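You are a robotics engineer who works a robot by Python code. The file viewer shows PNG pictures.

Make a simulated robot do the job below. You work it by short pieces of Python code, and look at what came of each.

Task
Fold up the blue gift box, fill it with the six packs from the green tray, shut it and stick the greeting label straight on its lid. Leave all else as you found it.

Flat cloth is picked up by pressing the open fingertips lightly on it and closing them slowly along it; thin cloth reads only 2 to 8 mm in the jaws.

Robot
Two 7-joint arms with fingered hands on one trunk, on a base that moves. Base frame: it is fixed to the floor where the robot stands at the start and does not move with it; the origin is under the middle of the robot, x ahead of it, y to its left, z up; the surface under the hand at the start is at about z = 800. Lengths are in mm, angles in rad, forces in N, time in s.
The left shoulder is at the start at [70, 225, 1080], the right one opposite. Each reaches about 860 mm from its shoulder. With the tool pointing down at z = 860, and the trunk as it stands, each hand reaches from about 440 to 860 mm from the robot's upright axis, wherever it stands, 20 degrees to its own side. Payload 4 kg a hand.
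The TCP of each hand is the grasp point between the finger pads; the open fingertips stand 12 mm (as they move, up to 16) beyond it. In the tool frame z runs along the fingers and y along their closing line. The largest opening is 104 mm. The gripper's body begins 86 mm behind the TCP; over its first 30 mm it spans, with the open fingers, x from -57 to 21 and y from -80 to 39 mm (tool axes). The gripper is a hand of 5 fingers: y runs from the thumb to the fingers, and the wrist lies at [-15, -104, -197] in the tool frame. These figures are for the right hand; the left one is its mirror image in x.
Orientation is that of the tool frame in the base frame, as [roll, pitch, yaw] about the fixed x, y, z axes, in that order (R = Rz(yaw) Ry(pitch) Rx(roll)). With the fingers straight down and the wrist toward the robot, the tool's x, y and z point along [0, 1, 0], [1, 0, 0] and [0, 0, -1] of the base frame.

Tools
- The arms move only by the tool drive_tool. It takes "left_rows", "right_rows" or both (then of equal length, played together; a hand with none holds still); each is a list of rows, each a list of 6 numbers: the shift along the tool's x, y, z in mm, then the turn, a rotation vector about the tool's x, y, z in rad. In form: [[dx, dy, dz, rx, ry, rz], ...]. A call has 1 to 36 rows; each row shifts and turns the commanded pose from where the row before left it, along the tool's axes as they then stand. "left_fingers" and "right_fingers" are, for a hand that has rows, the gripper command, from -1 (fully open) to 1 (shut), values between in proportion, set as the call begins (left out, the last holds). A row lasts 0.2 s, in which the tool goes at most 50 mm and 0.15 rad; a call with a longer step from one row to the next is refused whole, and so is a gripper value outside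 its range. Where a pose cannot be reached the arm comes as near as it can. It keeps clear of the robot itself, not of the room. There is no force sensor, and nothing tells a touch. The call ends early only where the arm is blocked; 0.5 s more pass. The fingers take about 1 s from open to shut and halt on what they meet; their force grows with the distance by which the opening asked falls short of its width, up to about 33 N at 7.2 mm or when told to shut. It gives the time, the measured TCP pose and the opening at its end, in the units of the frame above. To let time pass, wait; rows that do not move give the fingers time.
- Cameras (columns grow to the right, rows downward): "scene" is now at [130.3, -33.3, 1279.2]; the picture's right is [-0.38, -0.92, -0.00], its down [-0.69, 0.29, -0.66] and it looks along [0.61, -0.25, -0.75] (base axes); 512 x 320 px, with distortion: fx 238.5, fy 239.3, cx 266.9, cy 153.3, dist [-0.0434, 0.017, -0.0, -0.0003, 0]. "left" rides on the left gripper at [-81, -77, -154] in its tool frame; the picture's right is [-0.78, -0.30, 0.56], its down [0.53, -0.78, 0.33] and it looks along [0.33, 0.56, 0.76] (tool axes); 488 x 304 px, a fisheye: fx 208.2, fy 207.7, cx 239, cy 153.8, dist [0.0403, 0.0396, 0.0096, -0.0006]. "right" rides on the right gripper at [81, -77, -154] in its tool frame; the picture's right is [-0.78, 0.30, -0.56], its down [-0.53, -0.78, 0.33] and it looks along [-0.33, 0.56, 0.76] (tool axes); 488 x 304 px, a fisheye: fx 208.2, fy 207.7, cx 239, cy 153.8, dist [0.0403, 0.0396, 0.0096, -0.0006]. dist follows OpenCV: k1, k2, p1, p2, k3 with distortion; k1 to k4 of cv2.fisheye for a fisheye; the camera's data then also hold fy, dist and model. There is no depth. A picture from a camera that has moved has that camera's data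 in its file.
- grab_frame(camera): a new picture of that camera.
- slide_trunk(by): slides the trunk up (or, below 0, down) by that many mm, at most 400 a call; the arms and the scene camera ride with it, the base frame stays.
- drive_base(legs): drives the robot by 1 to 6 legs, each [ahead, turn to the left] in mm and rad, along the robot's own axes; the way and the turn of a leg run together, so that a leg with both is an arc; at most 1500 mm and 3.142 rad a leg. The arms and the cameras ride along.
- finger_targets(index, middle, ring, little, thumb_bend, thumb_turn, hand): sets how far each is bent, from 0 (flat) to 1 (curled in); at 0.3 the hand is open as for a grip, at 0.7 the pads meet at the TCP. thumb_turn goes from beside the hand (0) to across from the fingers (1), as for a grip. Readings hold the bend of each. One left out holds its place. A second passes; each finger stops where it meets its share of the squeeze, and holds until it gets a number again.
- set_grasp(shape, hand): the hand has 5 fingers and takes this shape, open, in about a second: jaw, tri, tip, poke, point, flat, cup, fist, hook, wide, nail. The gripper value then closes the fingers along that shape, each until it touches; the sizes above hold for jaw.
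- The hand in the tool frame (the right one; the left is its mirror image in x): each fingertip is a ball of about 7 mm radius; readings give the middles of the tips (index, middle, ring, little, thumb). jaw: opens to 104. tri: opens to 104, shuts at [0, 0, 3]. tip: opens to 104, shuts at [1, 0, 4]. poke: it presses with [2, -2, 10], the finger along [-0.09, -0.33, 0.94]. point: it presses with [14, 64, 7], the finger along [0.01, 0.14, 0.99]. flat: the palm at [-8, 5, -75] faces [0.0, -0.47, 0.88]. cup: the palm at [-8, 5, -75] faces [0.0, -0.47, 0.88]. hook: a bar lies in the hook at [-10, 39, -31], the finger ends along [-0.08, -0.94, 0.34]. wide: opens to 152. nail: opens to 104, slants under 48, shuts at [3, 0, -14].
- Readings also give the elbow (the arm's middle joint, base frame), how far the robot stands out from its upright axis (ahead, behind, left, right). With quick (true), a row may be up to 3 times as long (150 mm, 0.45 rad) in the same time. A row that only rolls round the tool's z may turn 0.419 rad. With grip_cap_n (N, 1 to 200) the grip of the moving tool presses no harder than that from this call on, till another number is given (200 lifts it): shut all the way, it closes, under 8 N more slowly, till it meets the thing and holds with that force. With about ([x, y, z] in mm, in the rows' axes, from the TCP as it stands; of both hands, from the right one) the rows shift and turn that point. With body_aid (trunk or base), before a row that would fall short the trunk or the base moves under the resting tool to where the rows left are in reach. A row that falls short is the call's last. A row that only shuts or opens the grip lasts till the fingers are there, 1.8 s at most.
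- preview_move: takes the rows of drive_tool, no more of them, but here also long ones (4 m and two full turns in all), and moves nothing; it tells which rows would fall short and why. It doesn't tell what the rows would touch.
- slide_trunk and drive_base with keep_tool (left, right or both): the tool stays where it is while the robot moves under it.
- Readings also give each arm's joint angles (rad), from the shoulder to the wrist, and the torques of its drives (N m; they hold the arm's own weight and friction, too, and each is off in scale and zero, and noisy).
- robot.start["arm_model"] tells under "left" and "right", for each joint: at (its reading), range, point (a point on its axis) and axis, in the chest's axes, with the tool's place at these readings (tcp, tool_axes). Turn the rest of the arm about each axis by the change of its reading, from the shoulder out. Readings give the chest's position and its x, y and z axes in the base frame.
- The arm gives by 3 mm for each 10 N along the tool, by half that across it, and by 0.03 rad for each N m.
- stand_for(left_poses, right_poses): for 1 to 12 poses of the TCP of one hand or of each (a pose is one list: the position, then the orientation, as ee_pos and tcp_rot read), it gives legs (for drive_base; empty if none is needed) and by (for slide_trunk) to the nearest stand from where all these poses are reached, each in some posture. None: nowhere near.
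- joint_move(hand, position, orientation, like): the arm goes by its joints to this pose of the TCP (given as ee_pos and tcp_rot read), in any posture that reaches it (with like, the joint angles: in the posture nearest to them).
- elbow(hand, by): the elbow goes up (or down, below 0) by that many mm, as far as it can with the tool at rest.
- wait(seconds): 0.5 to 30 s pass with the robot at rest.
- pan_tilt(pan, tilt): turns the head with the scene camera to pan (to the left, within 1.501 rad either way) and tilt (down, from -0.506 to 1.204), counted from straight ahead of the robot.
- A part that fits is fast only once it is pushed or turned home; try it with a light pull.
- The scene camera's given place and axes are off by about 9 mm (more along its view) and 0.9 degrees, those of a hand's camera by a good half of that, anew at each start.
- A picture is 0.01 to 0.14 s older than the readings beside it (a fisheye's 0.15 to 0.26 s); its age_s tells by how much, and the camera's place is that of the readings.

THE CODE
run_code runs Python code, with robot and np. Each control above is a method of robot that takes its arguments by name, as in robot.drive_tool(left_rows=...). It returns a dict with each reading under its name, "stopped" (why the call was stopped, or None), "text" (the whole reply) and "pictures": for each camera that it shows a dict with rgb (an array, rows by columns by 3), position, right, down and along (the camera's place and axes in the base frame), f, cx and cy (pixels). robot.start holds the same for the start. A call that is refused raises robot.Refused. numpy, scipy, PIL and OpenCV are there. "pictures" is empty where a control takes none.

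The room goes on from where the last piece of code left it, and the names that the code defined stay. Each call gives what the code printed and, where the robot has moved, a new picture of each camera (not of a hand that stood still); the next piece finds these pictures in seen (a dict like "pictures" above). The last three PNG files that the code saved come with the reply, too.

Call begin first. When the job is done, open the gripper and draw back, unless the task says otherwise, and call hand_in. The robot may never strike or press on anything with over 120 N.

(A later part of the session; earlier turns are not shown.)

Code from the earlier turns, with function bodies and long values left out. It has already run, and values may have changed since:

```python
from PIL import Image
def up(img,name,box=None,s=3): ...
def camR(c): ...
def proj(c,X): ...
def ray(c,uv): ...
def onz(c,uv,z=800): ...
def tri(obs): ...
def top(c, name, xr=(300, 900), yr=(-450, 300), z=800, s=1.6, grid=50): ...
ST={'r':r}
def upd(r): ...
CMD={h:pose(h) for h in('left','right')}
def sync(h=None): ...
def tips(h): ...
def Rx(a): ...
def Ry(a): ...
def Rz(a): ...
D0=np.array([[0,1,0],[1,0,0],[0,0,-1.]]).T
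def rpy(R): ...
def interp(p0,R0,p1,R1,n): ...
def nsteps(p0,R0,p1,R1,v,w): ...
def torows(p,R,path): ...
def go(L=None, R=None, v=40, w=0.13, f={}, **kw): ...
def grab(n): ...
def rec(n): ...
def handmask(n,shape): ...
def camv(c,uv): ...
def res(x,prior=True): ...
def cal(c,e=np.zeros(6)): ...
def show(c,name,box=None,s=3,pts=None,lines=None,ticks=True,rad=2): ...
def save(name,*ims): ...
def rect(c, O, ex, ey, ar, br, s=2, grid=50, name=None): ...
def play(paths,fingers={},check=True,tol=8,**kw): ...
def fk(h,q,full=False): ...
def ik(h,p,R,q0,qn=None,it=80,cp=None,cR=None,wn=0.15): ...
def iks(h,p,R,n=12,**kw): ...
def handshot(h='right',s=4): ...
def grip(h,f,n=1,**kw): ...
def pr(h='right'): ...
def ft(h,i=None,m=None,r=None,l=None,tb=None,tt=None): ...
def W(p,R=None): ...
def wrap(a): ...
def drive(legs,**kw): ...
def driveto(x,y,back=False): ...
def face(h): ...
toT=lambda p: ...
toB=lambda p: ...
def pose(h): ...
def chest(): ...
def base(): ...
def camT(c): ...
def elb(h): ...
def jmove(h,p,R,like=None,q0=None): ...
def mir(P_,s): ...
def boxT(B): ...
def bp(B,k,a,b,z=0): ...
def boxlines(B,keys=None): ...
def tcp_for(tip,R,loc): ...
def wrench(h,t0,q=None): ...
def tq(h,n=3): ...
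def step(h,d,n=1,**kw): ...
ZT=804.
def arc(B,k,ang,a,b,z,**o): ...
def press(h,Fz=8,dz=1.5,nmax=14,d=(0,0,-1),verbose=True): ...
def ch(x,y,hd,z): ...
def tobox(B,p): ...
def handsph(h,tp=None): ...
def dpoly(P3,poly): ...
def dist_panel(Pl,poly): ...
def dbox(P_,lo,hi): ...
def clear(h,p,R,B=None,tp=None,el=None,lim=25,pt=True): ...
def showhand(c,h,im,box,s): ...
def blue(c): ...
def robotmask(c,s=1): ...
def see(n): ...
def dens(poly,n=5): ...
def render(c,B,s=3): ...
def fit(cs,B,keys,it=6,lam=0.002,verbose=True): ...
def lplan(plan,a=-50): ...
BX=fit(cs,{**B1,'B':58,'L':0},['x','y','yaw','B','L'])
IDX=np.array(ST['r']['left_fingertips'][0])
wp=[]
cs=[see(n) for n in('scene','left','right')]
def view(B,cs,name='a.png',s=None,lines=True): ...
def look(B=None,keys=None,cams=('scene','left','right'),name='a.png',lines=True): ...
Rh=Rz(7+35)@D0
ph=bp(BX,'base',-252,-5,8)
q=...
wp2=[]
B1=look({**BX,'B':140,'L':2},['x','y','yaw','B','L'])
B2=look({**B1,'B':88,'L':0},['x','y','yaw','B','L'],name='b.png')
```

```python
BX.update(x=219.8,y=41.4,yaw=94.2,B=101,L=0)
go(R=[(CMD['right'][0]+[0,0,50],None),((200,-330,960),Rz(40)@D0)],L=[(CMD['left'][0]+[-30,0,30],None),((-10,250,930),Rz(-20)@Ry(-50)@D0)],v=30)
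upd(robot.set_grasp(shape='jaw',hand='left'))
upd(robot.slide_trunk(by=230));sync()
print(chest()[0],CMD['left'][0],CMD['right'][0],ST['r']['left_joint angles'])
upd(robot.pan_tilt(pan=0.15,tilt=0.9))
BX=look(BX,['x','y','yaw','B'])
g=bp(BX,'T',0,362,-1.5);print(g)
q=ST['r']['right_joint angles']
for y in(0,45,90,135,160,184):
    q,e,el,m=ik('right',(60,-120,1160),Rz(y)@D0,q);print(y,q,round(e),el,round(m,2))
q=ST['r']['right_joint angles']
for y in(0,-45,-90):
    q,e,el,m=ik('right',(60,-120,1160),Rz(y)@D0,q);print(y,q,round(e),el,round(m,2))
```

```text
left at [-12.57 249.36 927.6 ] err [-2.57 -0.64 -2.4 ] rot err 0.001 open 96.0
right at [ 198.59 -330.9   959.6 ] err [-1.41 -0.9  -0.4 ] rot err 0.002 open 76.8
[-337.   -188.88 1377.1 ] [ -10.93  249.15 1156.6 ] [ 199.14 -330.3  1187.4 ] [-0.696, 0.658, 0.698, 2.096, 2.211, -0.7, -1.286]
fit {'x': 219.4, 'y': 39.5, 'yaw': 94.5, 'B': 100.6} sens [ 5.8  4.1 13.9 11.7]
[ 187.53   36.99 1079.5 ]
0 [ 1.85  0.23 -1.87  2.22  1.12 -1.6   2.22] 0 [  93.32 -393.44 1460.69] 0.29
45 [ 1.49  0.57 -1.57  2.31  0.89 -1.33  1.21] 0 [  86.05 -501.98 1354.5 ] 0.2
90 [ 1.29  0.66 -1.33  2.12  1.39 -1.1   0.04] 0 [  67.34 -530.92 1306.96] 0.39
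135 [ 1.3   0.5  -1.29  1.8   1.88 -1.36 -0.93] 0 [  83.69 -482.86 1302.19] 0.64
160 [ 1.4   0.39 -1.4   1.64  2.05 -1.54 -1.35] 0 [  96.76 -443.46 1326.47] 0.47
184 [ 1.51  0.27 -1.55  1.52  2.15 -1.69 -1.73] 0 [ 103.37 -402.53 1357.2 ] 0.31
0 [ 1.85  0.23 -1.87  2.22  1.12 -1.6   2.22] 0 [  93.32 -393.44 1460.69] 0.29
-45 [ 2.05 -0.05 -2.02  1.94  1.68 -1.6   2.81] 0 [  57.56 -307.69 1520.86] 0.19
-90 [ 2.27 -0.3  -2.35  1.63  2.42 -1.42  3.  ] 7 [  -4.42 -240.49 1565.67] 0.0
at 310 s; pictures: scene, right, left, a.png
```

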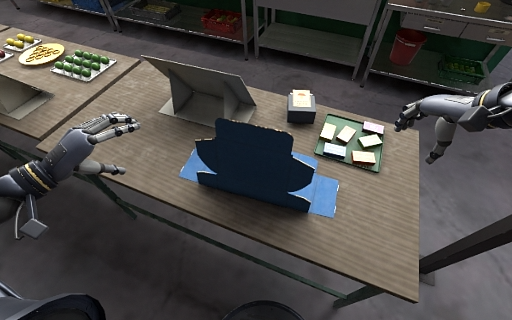

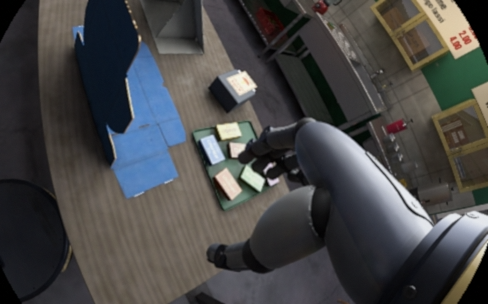

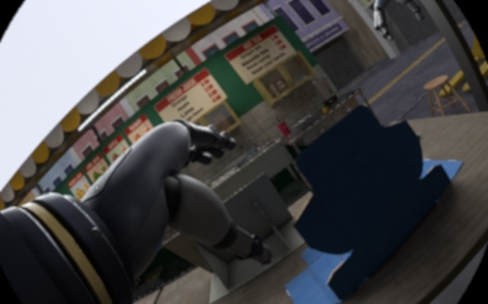

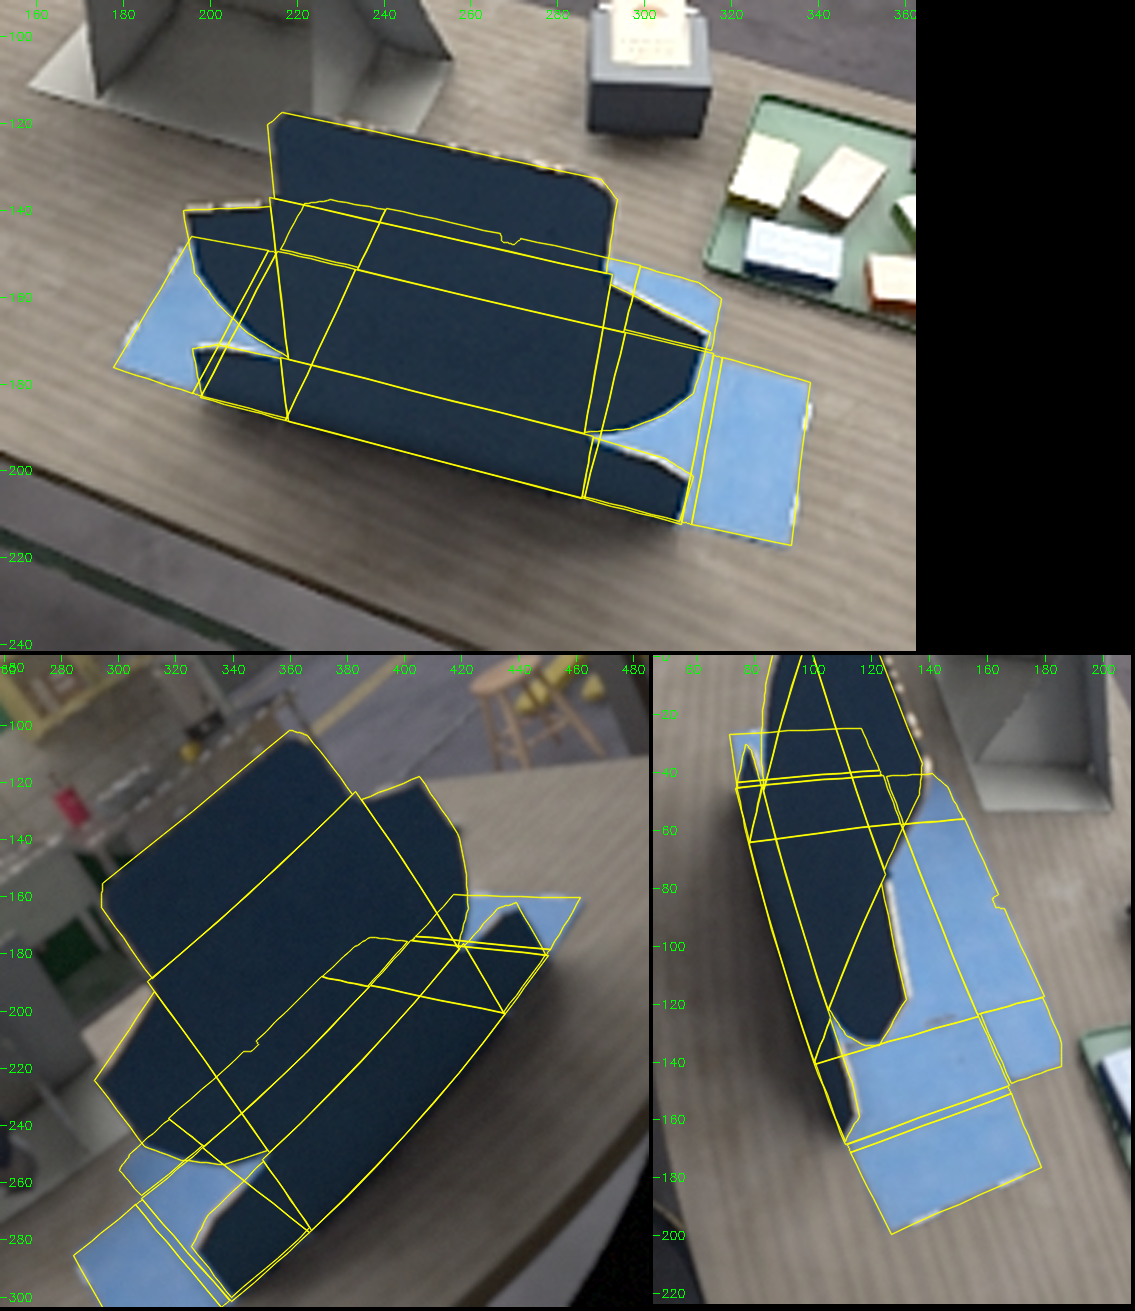

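```python
q,e,el,m=ik('left',(120,300,1130),Rz(-30)@D0,[1.2,0.6,-1.0,1.6,1.0,-1.2,0.3]);print(q,e,el)
jmove('left',(120,300,1130),Rz(-30)@D0,like=q)
Rg=Rz(4.5)@Ry(5)@D0
ok=go(R=[(g+[0,0,110],Rg)],f={'right':-0.3}) and go(R=[(g,Rg)],v=20)
c=see('right');show(c,'a.png',None,2,lines=boxlines(BX))
if ok:
    grip('right',1,2,grip_cap_n=20);pr()
    go(R=(g+[0,0,70],Rg),v=10)
    upd(robot.wait(seconds=1))
    B1=look({**BX,'z':ZT+60,'rx':8},['x','y','z','yaw','rx','B','L'],name='b.png')
```

```text
[ 0.8   1.23 -0.74  1.6   1.65 -1.09 -0.52] 2.296238687510349e-13 [-272.6   364.94 1302.95]
left [ 119.58  300.47 1129.8 ] [0.773, 1.229, -0.709, 1.6, 1.637, -1.091, -0.524] [-271.62  363.65 1301.2 ]
right at [ 189.06   38.54 1191.2 ] err [1.53 1.54 1.7 ] rot err 0.005 open 69.3
right at [ 187.74   35.08 1080.5 ] err [ 0.21 -1.91  1.  ] rot err 0.006 open 69.3
jaw 0.0 [0.7, 0.71, 0.71, 0.72, 0.69, 1.0] [[8.0, 3.1, 4.6], [-11.6, 3.2, 3.0], [-27.9, 1.7, -0.4], [-42.4, 1.8, -12.3], [0.9, -9.2, 3.7]]
right at [ 188.85   36.89 1151.9 ] err [ 1.32 -0.1   2.4 ] rot err 0.005 open 0.0
fit {'x': 221.9, 'y': 35.0, 'z': 841.6, 'yaw': 89.9, 'rx': 16.1, 'B': 76.8, 'L': 8.3} sens [ 7.4  5.1  4.3 19.7 18.4 14.4 10. ]
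at 323 s; pictures: scene, right, left, a.png, b.png
```

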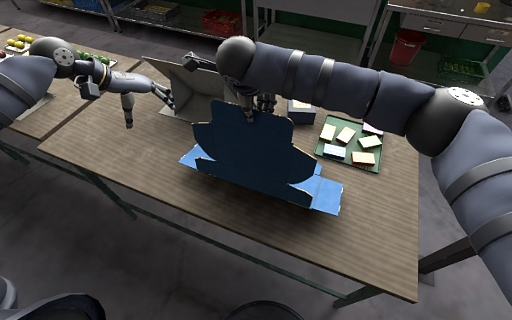

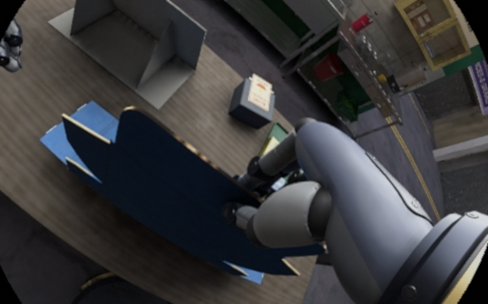

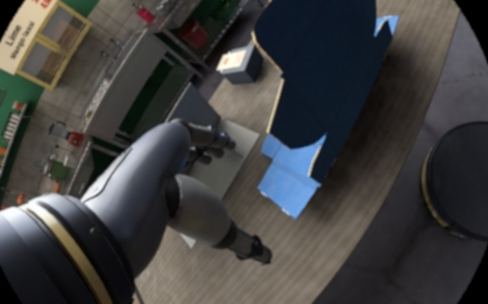

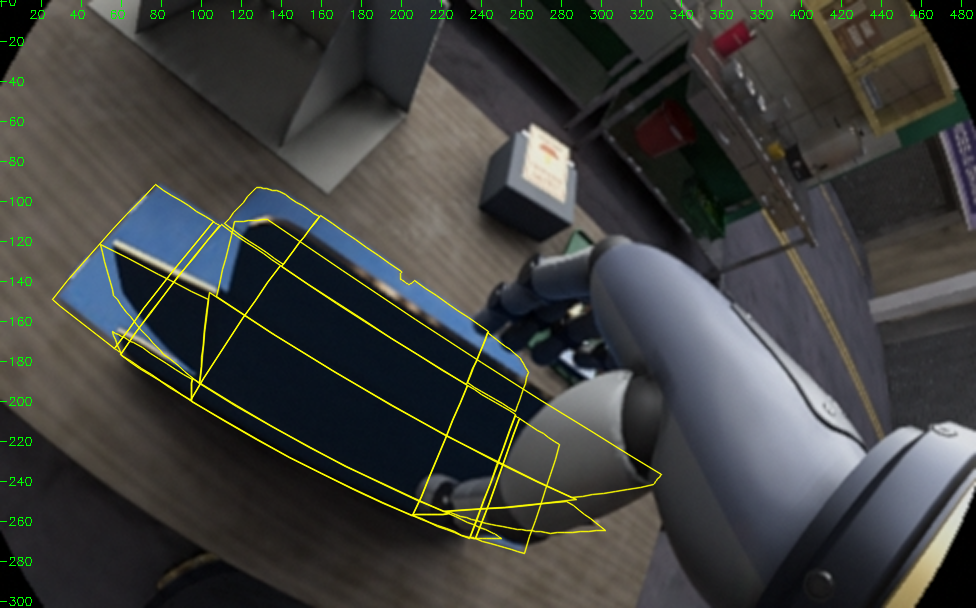

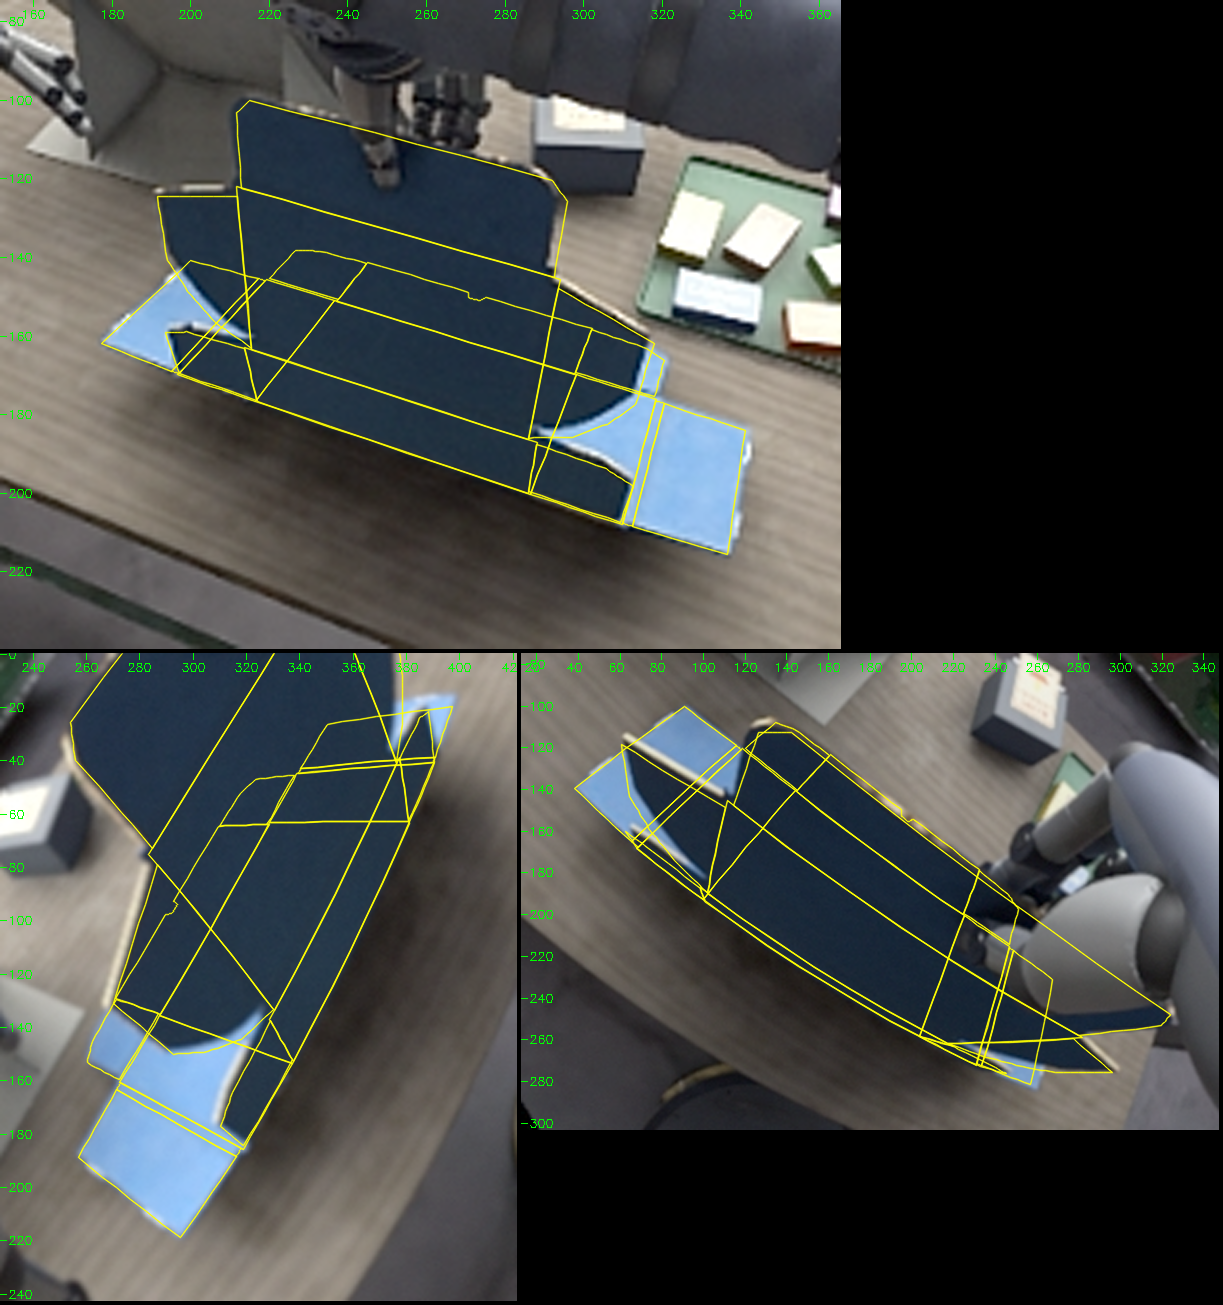

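```python
go(R=(g+[0,0,125],Rg),v=10)
ok=go(R=((60,-110,g[2]+125),Rg),v=12)
if ok: ok=go(R=((60,-130,g[2]+125),Rz(90)@Ry(5)@D0),v=12,w=0.07)
pr();print(ST['r']['right_joint angles'])
upd(robot.pan_tilt(pan=0.0,tilt=0.95))
B1=look({**BX,'x':60,'y':-100,'z':ZT+90,'rx':16,'yaw':176,'B':85},['x','y','z','yaw','rx','ry','B'],name='b.png')
```

```text
right at [ 186.45   37.19 1206.7 ] err [-1.08  0.2   2.2 ] rot err 0.005 open 0.0
right at [  59.34 -109.73 1203.8 ] err [-0.66  0.27 -0.7 ] rot err 0.005 open 0.0
right at [  60.28 -131.67 1203.5 ] err [ 0.28 -1.67 -1.  ] rot err 0.004 open 0.0
jaw 0.0 [0.69, 0.71, 0.71, 0.72, 0.69, 1.0] [[5.4, 2.9, 4.6], [-10.6, 3.8, 3.7], [-27.5, 1.2, 0.3], [-41.3, 0.4, -12.0], [1.0, -8.8, 2.9]]
[1.623, 0.656, -1.511, 2.107, 1.607, -1.07, 0.08]
fit {'x': 67.9, 'y': -103.2, 'z': 895.7, 'yaw': 174.3, 'rx': 19.3, 'ry': 1.2, 'B': 80.4} sens [ 5.   9.8  4.9 20.4 23.1 15.1 21.1]
at 335 s; pictures: scene, right, b.png
```

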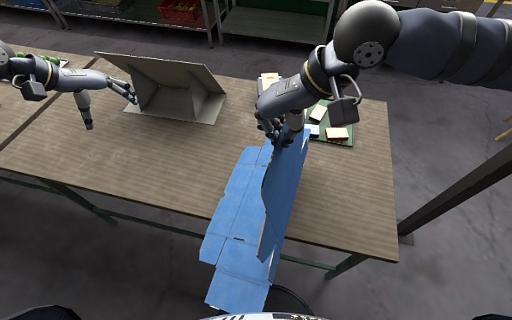

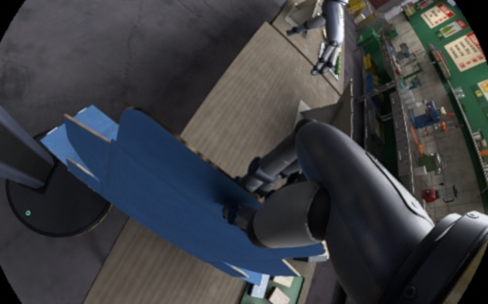

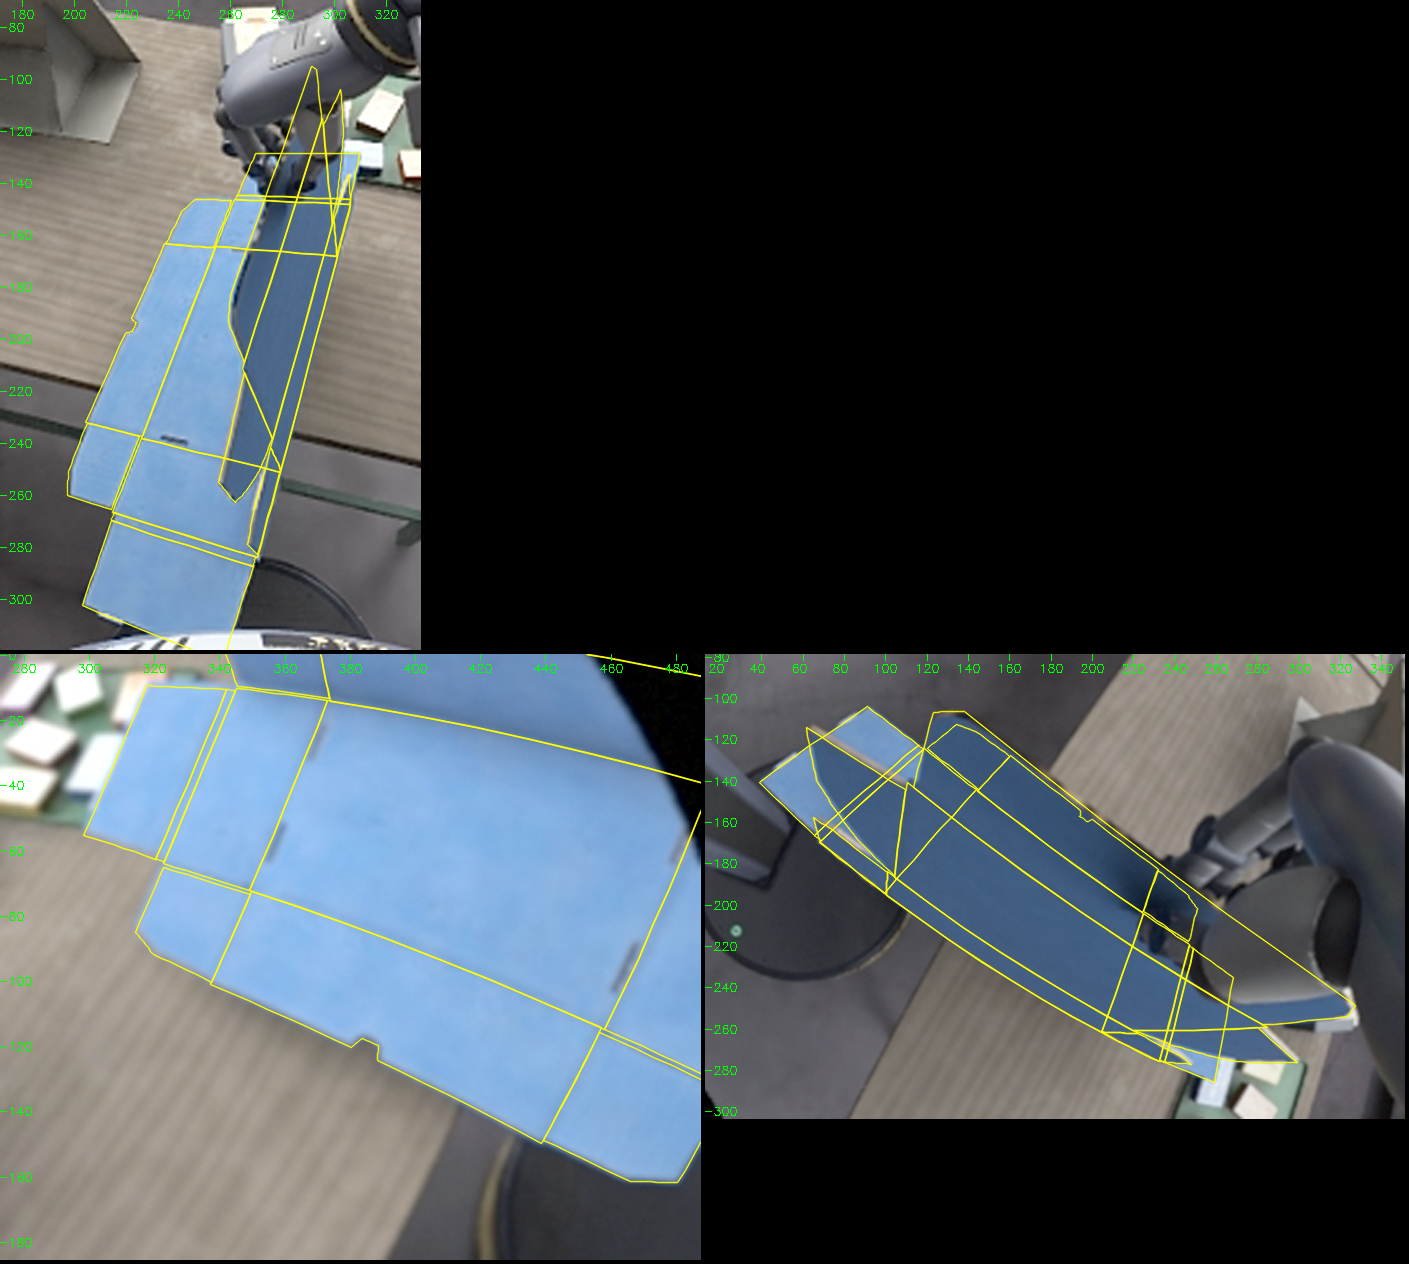

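```python
Rg2=Rz(185.5)@Ry(5)@D0
ok=go(R=[((70,-150,g[2]+125),Rz(140)@Ry(5)@D0),((100,-190,g[2]+125),Rg2)],v=12,w=0.07)
if ok: ok=go(R=[((138,-190,g[2]+70),Rg2),((152,-190,g[2]+25),Rg2),((160,-190,g[2]+4),Rg2)],v=8)
BX=look({**BX,'x':100,'y':-190,'yaw':270,'B':95},['x','y','yaw','B','L'],name='b.png')
```

```text
right at [ 100.67 -189.6  1204.4 ] err [ 0.67  0.4  -0.1 ] rot err 0.005 open 0.0
right at [ 160.6  -189.79 1083.1 ] err [ 0.6   0.21 -0.4 ] rot err 0.005 open 0.0
fit {'x': 114.6, 'y': -187.9, 'yaw': 269.2, 'B': 99.8, 'L': -1.8} sens [ 7.5  4.7 19.1 12.2  8.5]
at 345 s; pictures: scene, right, b.png
```

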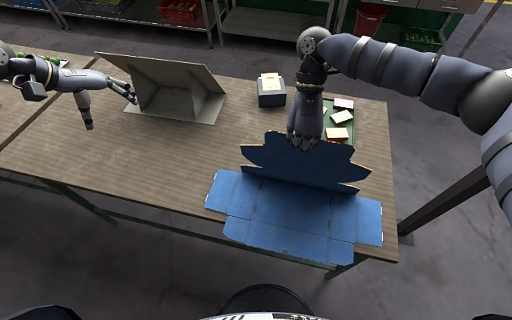

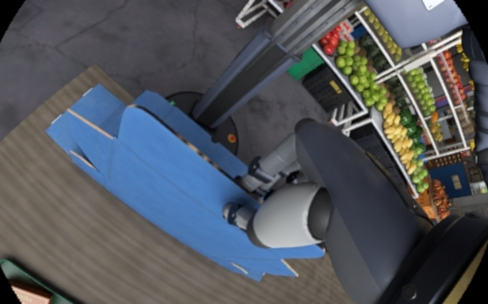

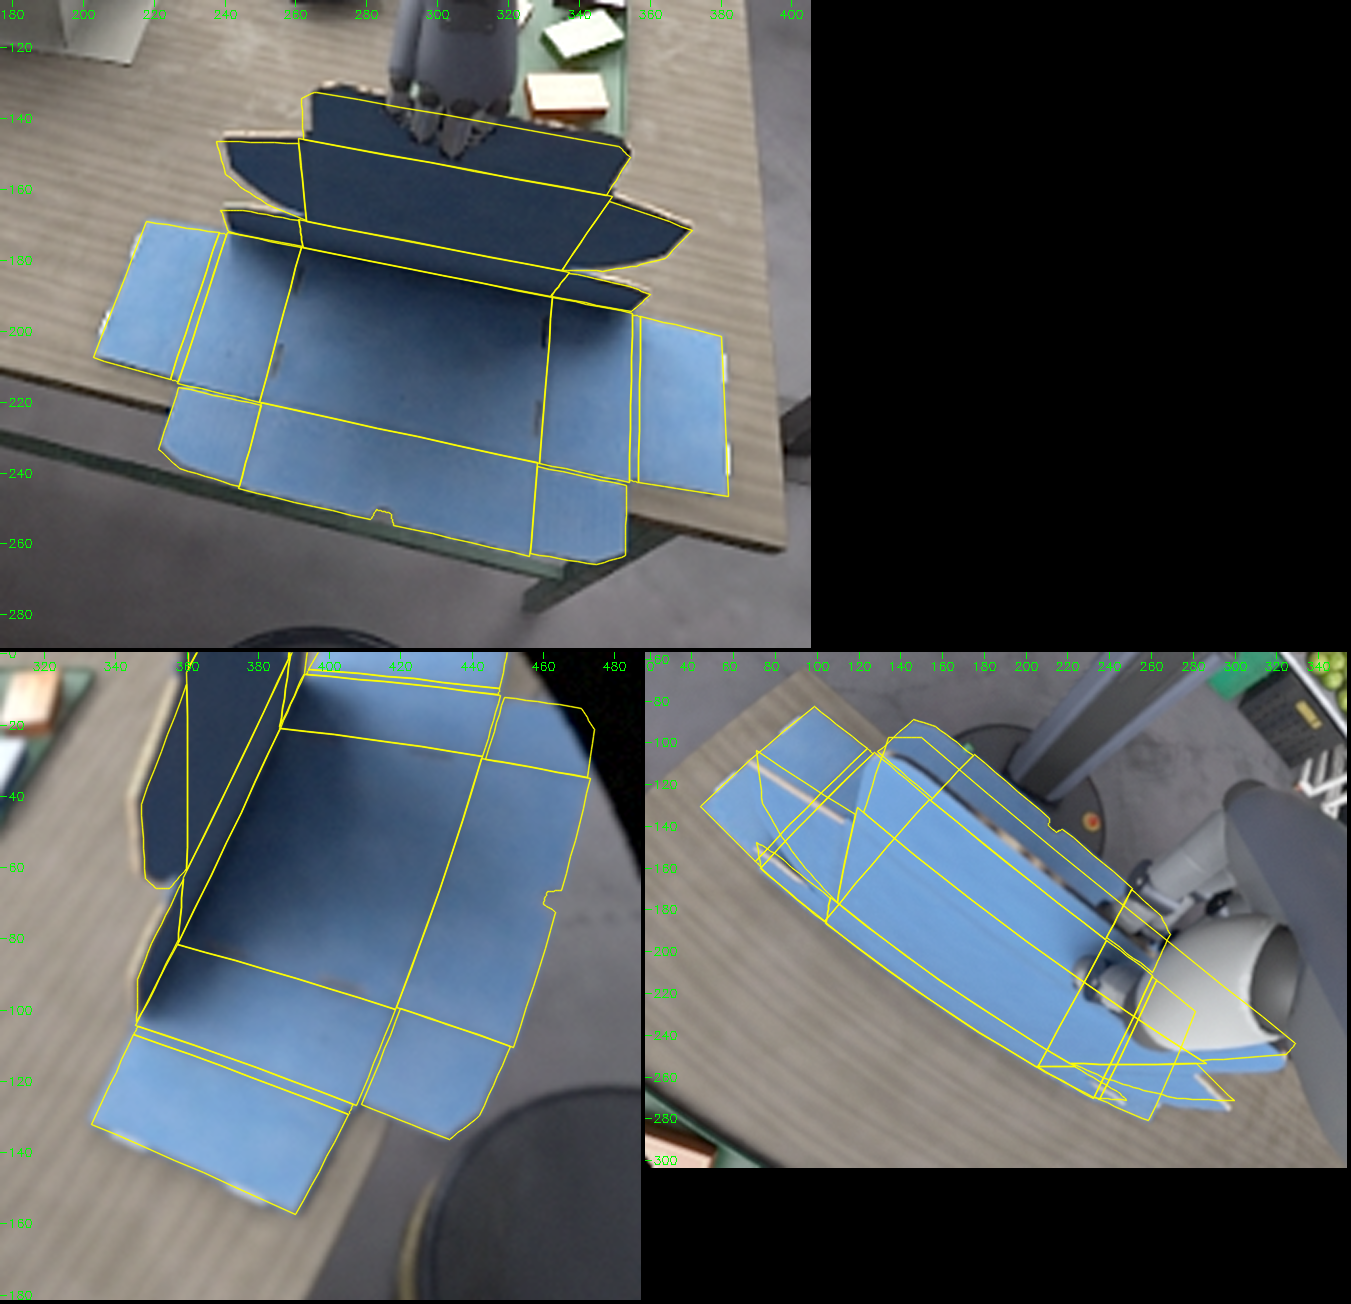

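```python
grip('right',-0.2,2)
go(R=[(CMD['right'][0]+[0,0,80],None),((150,-400,1180),Rz(90)@D0),((120,-450,1120),Rz(30)@D0)],v=30)
go(L=((130,100,1120),Rz(-25)@D0))
face(0);drive([(-130,0)])
upd(robot.slide_trunk(by=-200));sync()
upd(robot.pan_tilt(pan=0.0,tilt=0.75))
print(chest()[0],CMD['left'][0],CMD['right'][0])
BX=look({**BX,'L':0},['x','y','yaw','B'])
```

```text
right at [ 121.4  -448.55 1120.5 ] err [1.4  1.45 0.5 ] rot err 0.006 open 62.6
left at [ 130.24   99.05 1119.3 ] err [ 0.24 -0.95 -0.7 ] rot err 0.008 open 101.3
(array([-334.86, -189.67,    0.  ]), 0.4491969352061176) []
(array([-467.65, -190.86,    0.  ]), 0.3919011556930343) []
[-464.27 -188.95 1177.3 ] [ 46.5    8.48 921.4 ] [ -61.23 -528.78  920.  ]
fit {'x': 116.4, 'y': -189.5, 'yaw': 269.4, 'B': 99.7} sens [ 9.6  7.8 22.6 12.9]
at 362 s; pictures: scene, right, left, a.png
```

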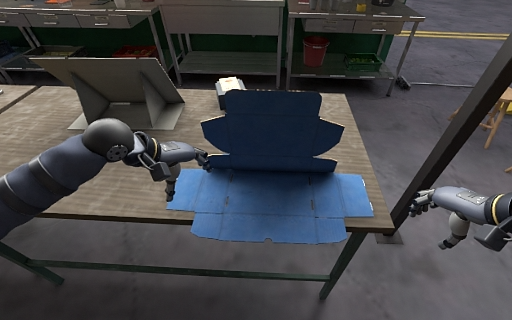

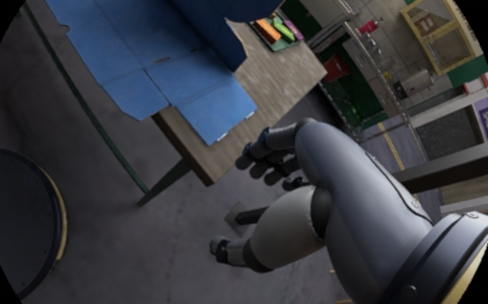

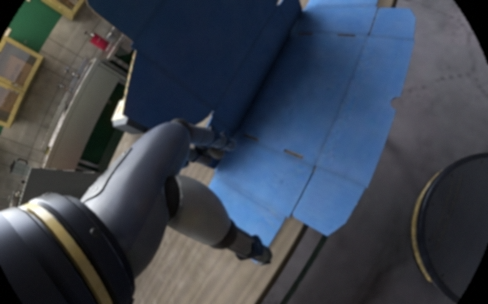

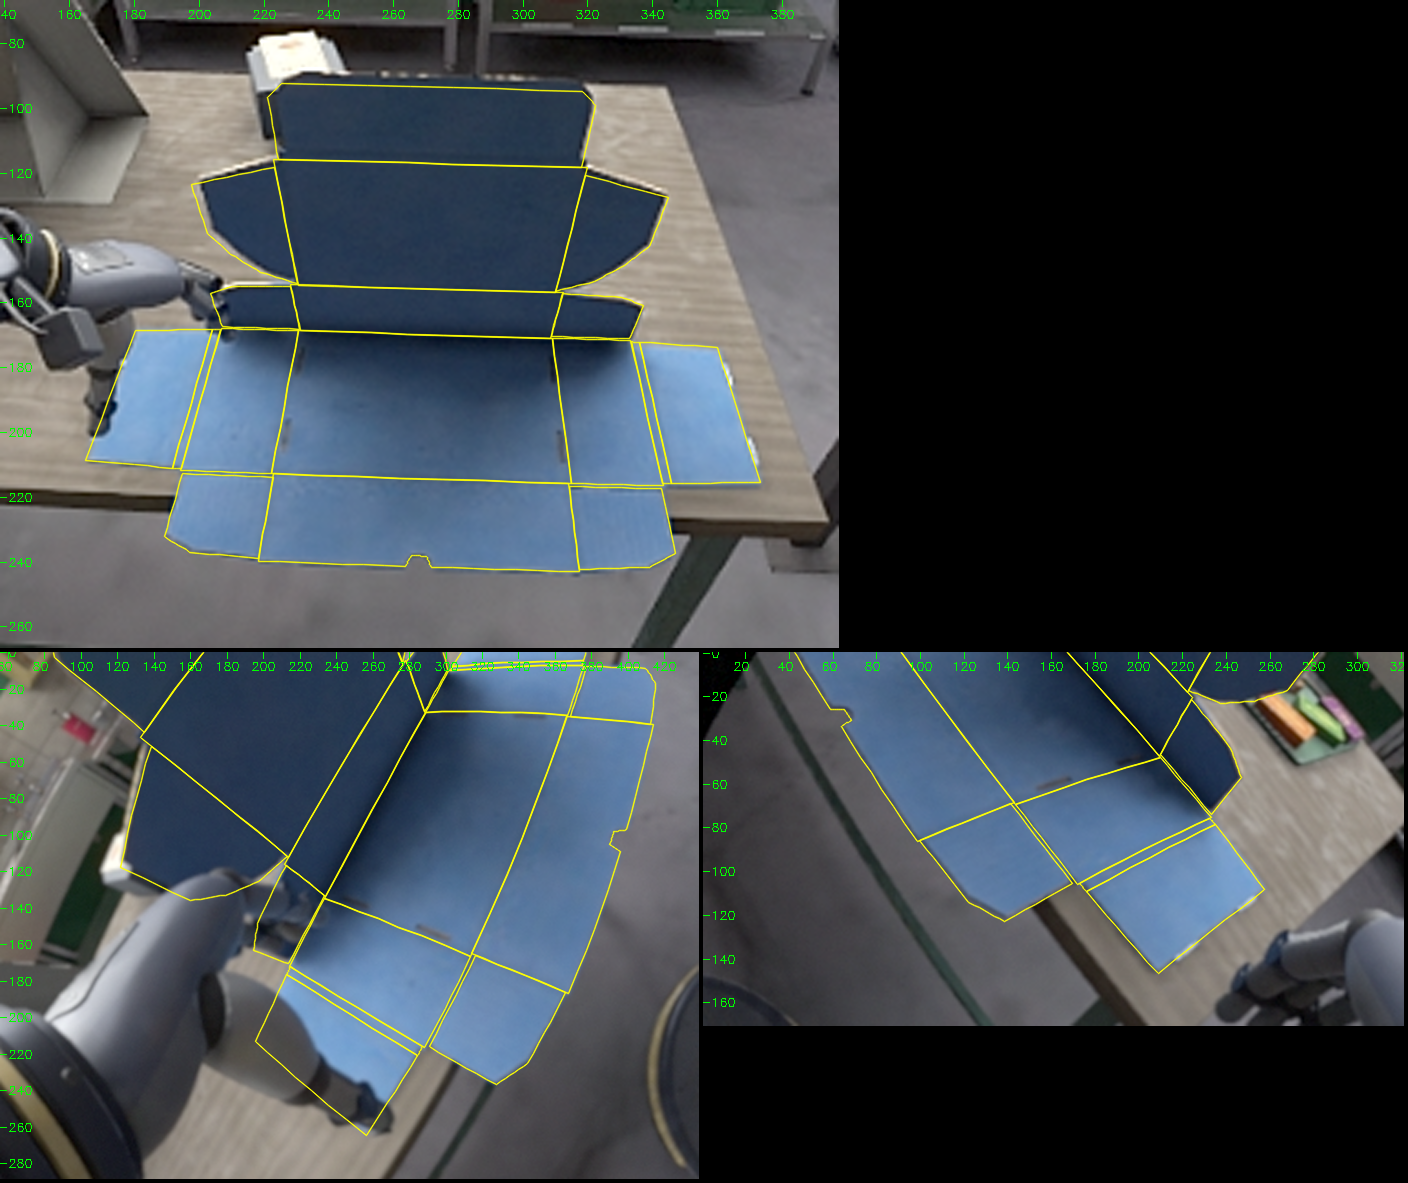

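```python
BX.update(B=99)
def Rbox(yaw,pit=0,roll=0,B=None): return Rz((B or BX)['yaw']-270+yaw)@Ry(-pit)@Rx(roll)@D0
def hold(h,a,b,yaw,f=-0.1,F=12,via=70):
    R=Rbox(yaw);p=bp(BX,'base',a,b,8)
    q,e,el,m=ik(h,p,R,ST['r'][h+'_joint angles']);clear(h,p,R,BX,el=el,lim=20)
    ok=go(**{h[0].upper():[(p+[0,0,via],R)]},f={h:f},v=35) and go(**{h[0].upper():[(p+[0,0,9],R)]},v=20)
    if ok: press(h,F)
    return ok
def chk(h,wp,Bs=None,lim=12):
    q=ST['r'][h+'_joint angles']
    for i,(p,R) in enumerate(wp):
        q,e,el,m=ik(h,p,R,q,qn=q,it=40);print(i,q,round(e),clear(h,p,R,Bs[i] if Bs else BX,el=el,lim=lim,pt=False))
hold('left',-70,-25,-70)
upd(robot.set_grasp(shape='point',hand='right'));upd(robot.wait(seconds=1));pr('right')
IDR=np.array(ST['r']['right_fingertips'][0])
def backpush(angs,a=55,r_=68):
    Bs=[{**BX,'B':min(an,BX['B'])} for an in angs];R=Rbox(15,35)
    return [(tcp_for(bp({**BX,'B':an},'B',a,82+r_,7),R,IDR),R) for an in angs],Bs
wp,Bs=backpush([125,100,88,75,62]);chk('right',wp,Bs)
```

```text
clear left ['table-mid -0', 'base-mid -3', 'Sm-thumb -1']
left at [  92.31 -120.84  883.  ] err [ 0.17 -1.59  1.  ] rot err 0.007 open 56.2
left at [  92.19 -118.46  820.5 ] err [ 0.05  0.78 -0.5 ] rot err 0.006 open 56.6
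left pressed 7 [  92.13 -119.24  808.  ] [  92.3  -119.16  814.1 ] F [  1.73  -0.23 -13.04] tips z [810.33 811.15 814.97 826.4  810.25]
point 96.1 [0.29, 1.0, 1.0, 1.0, 0.99, 0.87] [[13.5, 63.0, 0.3], [-9.5, -6.6, -57.6], [-24.9, -10.2, -63.4], [-37.0, -10.2, -67.8], [17.7, 30.9, -27.1]]
0 [ 0.68  0.69 -1.31  1.87 -0.43 -0.89  1.47] 0 []
1 [ 0.74  0.67 -1.29  1.82 -0.35 -0.86  1.43] 0 ['B-idx 1', 'L-idx 6']
2 [ 0.75  0.65 -1.28  1.78 -0.33 -0.83  1.42] 0 ['B-idx 0', 'L-idx 5']
3 [ 0.77  0.63 -1.27  1.73 -0.31 -0.8   1.4 ] 0 ['B-idx -0', 'L-idx 5']
4 [ 0.78  0.6  -1.26  1.66 -0.31 -0.76  1.4 ] 0 ['B-idx -0', 'L-idx 5']
at 375 s; pictures: scene, right, left
```

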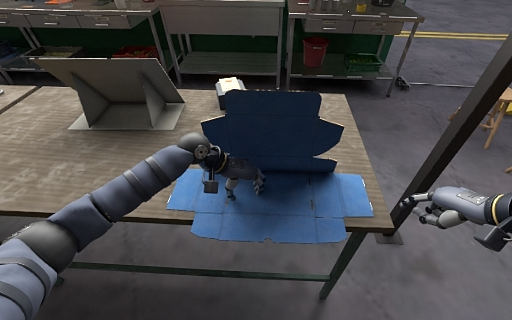

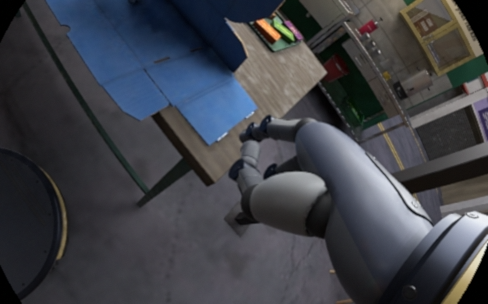

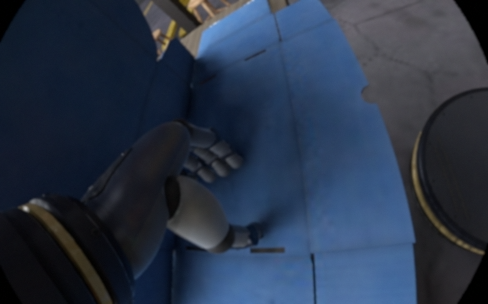

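```python
wp,Bs=backpush([125,100,88,75,64,56])
ok=go(R=[(wp[0][0]+[-60,-30,40],wp[0][1]),wp[0]],v=35) and go(R=wp[1:],v=8)
upd(robot.wait(seconds=1.5))
B1=look({**BX,'B':60},['x','y','yaw','B'],cams=('scene','right'))
go(R=wp[::-1][1:],v=10)
BX=look({**B1,'B':90},['x','y','yaw','B'],cams=('scene','right'),name='b.png')
```

```text
right at [ 103.06 -270.32  819.7 ] err [-3.23  0.52 -0.1 ] rot err 0.006 open 96.1
right at [ 185.58 -271.98  827.8 ] err [ 2.33 -0.34 -0.6 ] rot err 0.005 open 96.1
fit {'x': 116.4, 'y': -190.4, 'yaw': 269.1, 'B': 53.7} sens [ 4.2  3.6 14.5 13.9]
right at [ 107.16 -271.02  820.2 ] err [ 0.87 -0.18  0.4 ] rot err 0.005 open 0.2
fit {'x': 115.1, 'y': -191.5, 'yaw': 268.9, 'B': 59.4} sens [ 3.8  3.9 13.9 11.9]
at 385 s; pictures: scene, right, left, a.png, b.png
```

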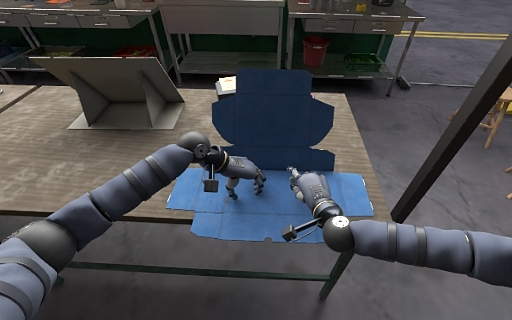

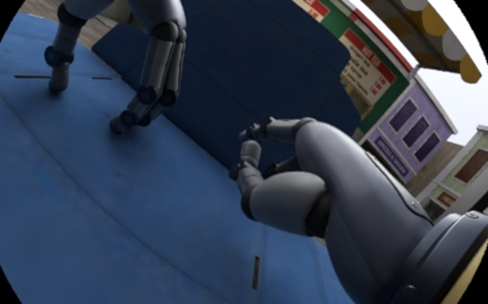

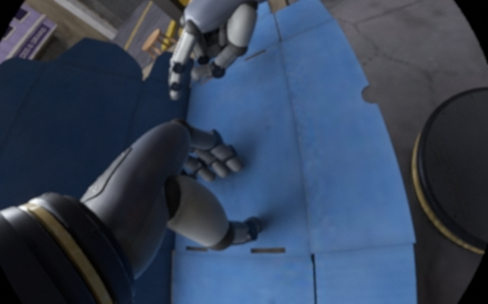

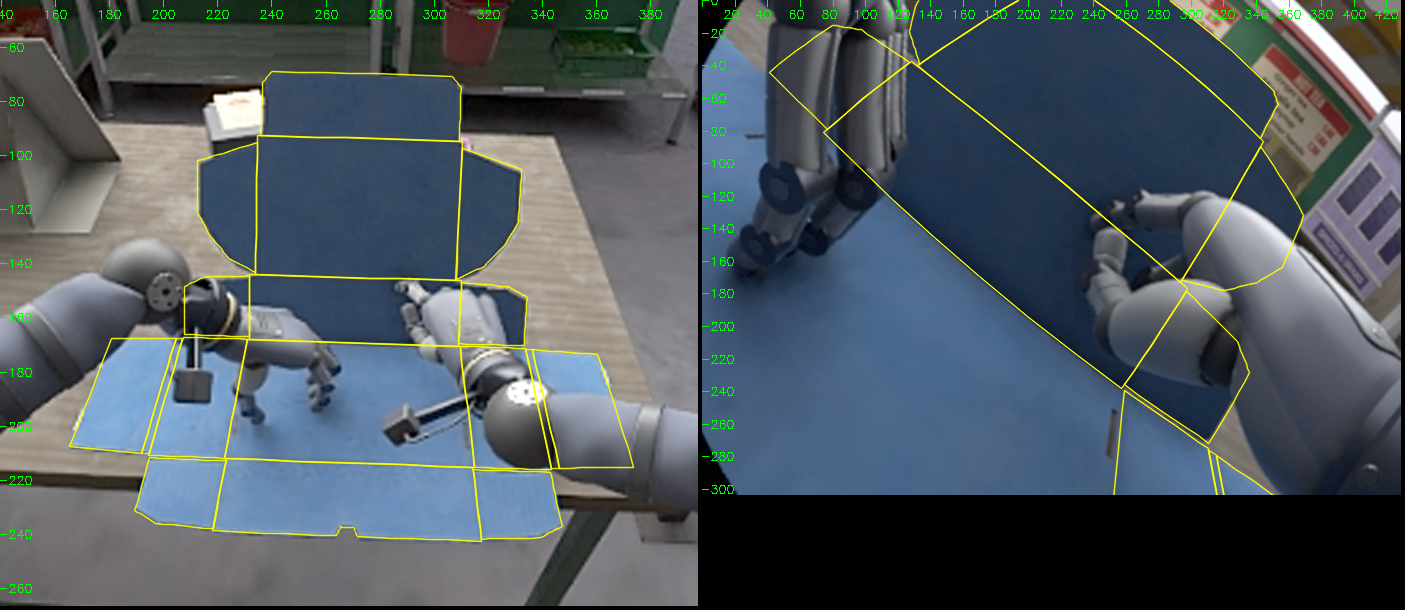

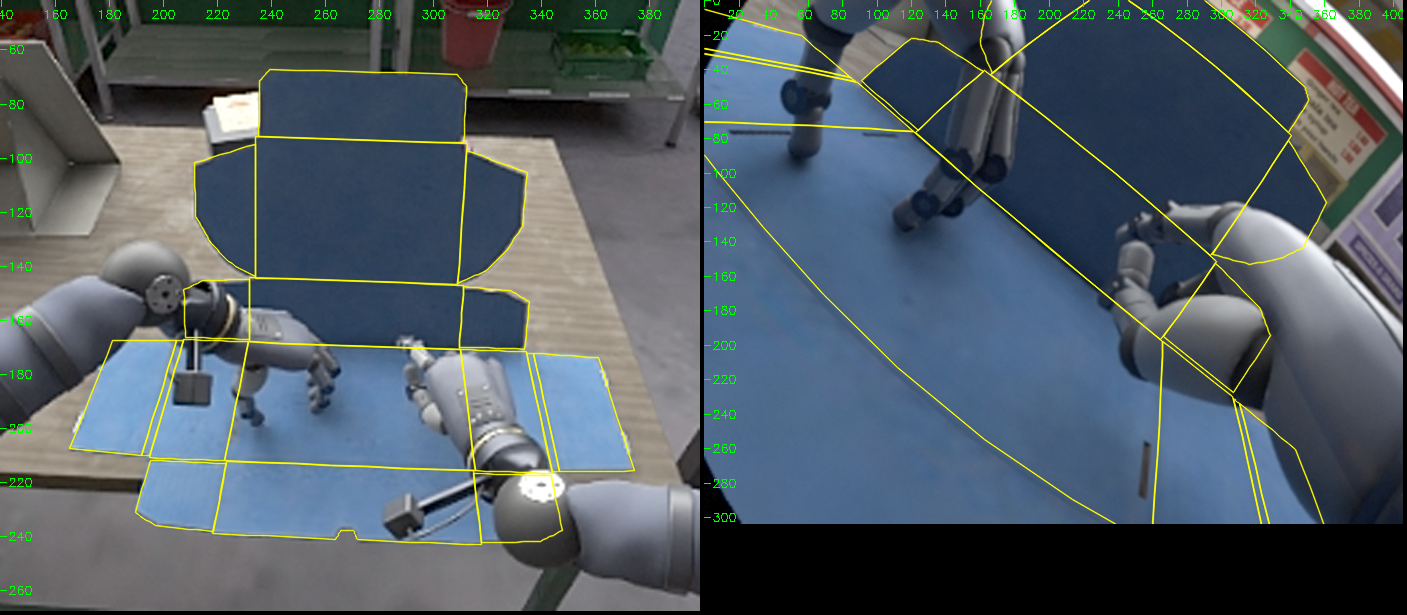

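```python
BX.update(x=116,y=-190.5,yaw=269.1,B=59.4,L=-2)
go(R=[(CMD['right'][0]+[-40,-20,60],None),((60,-470,930),Rbox(30,15))],L=[(CMD['left'][0]+[0,0,50],None)],v=30)
upd(robot.set_grasp(shape='jaw',hand='right'));grip('right',-0.5,2);pr()
hold('left',-246,-5,-35,f=-0.45,F=15,via=50)
print([tobox(BX,t) for t in tips('left')])
MR=np.array(ST['r']['right_fingertips'][1])
def Rside(dl,rho,yw=0):
    d=np.radians(dl);z=np.array([-np.cos(d),0,-np.sin(d)]);y=np.array([0,1,0.]);R=np.array([np.cross(y,z),y,z]).T
    return Rz(BX['yaw'])@Rx(rho)@Rz(yw)@R
def pull(angs,a=112,r_=112):
    wp=[];Bs=[]
    for an in angs:
        Bk={**BX,'B':an,'L':0};R=Rside(20,(an-90)*(0.8 if an<90 else 0.35),10);Bs.append({**Bk,'B':max(an,BX['B'])})
        wp.append((tcp_for(bp(Bk,'B',a,82+r_,-10),R,MR),R))
    return wp,Bs
wp,Bs=pull([50,59,75,90,105,120,132]);wp=[(wp[0][0]+[0,-110,20],wp[0][1])]+wp;Bs=[BX]+Bs
chk('right',wp,Bs,lim=20)
clear('left',*pose('left'),{**BX,'B':130,'L':10},el=elb('left'),lim=30)
```

```text
left at [  94.55 -119.29  858.2 ] err [ 2.41 -0.05  0.2 ] rot err 0.002 open 56.3
right at [  60.26 -468.15  927.3 ] err [ 0.26  1.85 -2.7 ] rot err 0.005 open 0.2
jaw 76.7 [0.4, 0.41, 0.4, 0.4, 0.41, 0.99] [[6.1, 46.2, 4.0], [-11.3, 45.0, 3.8], [-27.2, 46.5, -0.1], [-43.3, 48.0, -14.3], [0.0, -47.0, 2.9]]
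   clear left ['table-mid -1', 'Sm-idx 8', 'Rm-idx 1', 'Im-mid -4']
left at [116.42  54.43 861.1 ] err [ 1.56 -1.12 -0.9 ] rot err 0.006 open 75.0
left at [117.11  54.23 820.1 ] err [ 2.25 -1.32 -0.9 ] rot err 0.008 open 75.0
left pressed 9 [114.86  55.55 805.  ] [115.51  54.66 814.7 ] F [  4.45  -1.14 -16.34] tips z [811.59 809.93 815.17 829.1  810.29]
[array([-217.73,   24.49,    7.59]), array([-230.05,   36.57,    5.93]), array([-242.37,   48.26,   11.17]), array([-253.51,   56.54,   25.1 ]), array([-268.34,  -39.58,    6.29])]
0 [ 1.22  0.46 -0.94  0.33  2.12 -1.39  0.27] 23 []
1 [ 1.2   0.27 -0.88  0.29  2.02 -1.26  0.29] 0 ['L-idx 18', 'Lfp-palm -1']
2 [ 1.03  0.43 -0.8   0.73  1.95 -1.12  0.39] 0 ['B-ring 15', 'L-idx -2', 'Bep-lit 14', 'Lfp-idx -8']
3 [ 0.84  0.55 -0.68  1.1   1.9  -0.95  0.34] 0 ['B-ring 15', 'L-idx -2', 'Bep-lit 13', 'Lfp-idx -7']
4 [ 0.65  0.6  -0.56  1.31  1.88 -0.84  0.19] 0 ['B-ring 14', 'L-idx -1', 'Bep-lit 11', 'Lfp-palm -8']
5 [ 0.52  0.62 -0.48  1.46  1.86 -0.79  0.13] 0 ['B-lit 11', 'L-mid 0', 'Bep-lit 8', 'Lfp-palm -8']
6 [ 0.37  0.61 -0.39  1.55  1.85 -0.77  0.01] 0 ['B-lit 9', 'L-ring -2', 'Bep-lit 5', 'Lfp-ring -3']
7 [ 0.27  0.57 -0.31  1.6   1.85 -0.77 -0.12] 0 ['B-lit 9', 'L-ring -4', 'Bep-lit 4', 'Lfp-ring -4']
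   clear left ['table-mid 2', 'Bem-mid 9', 'Sm-idx 7', 'Rm-idx 2', 'Im-mid -1']
at 400 s; pictures: scene, right, left
```

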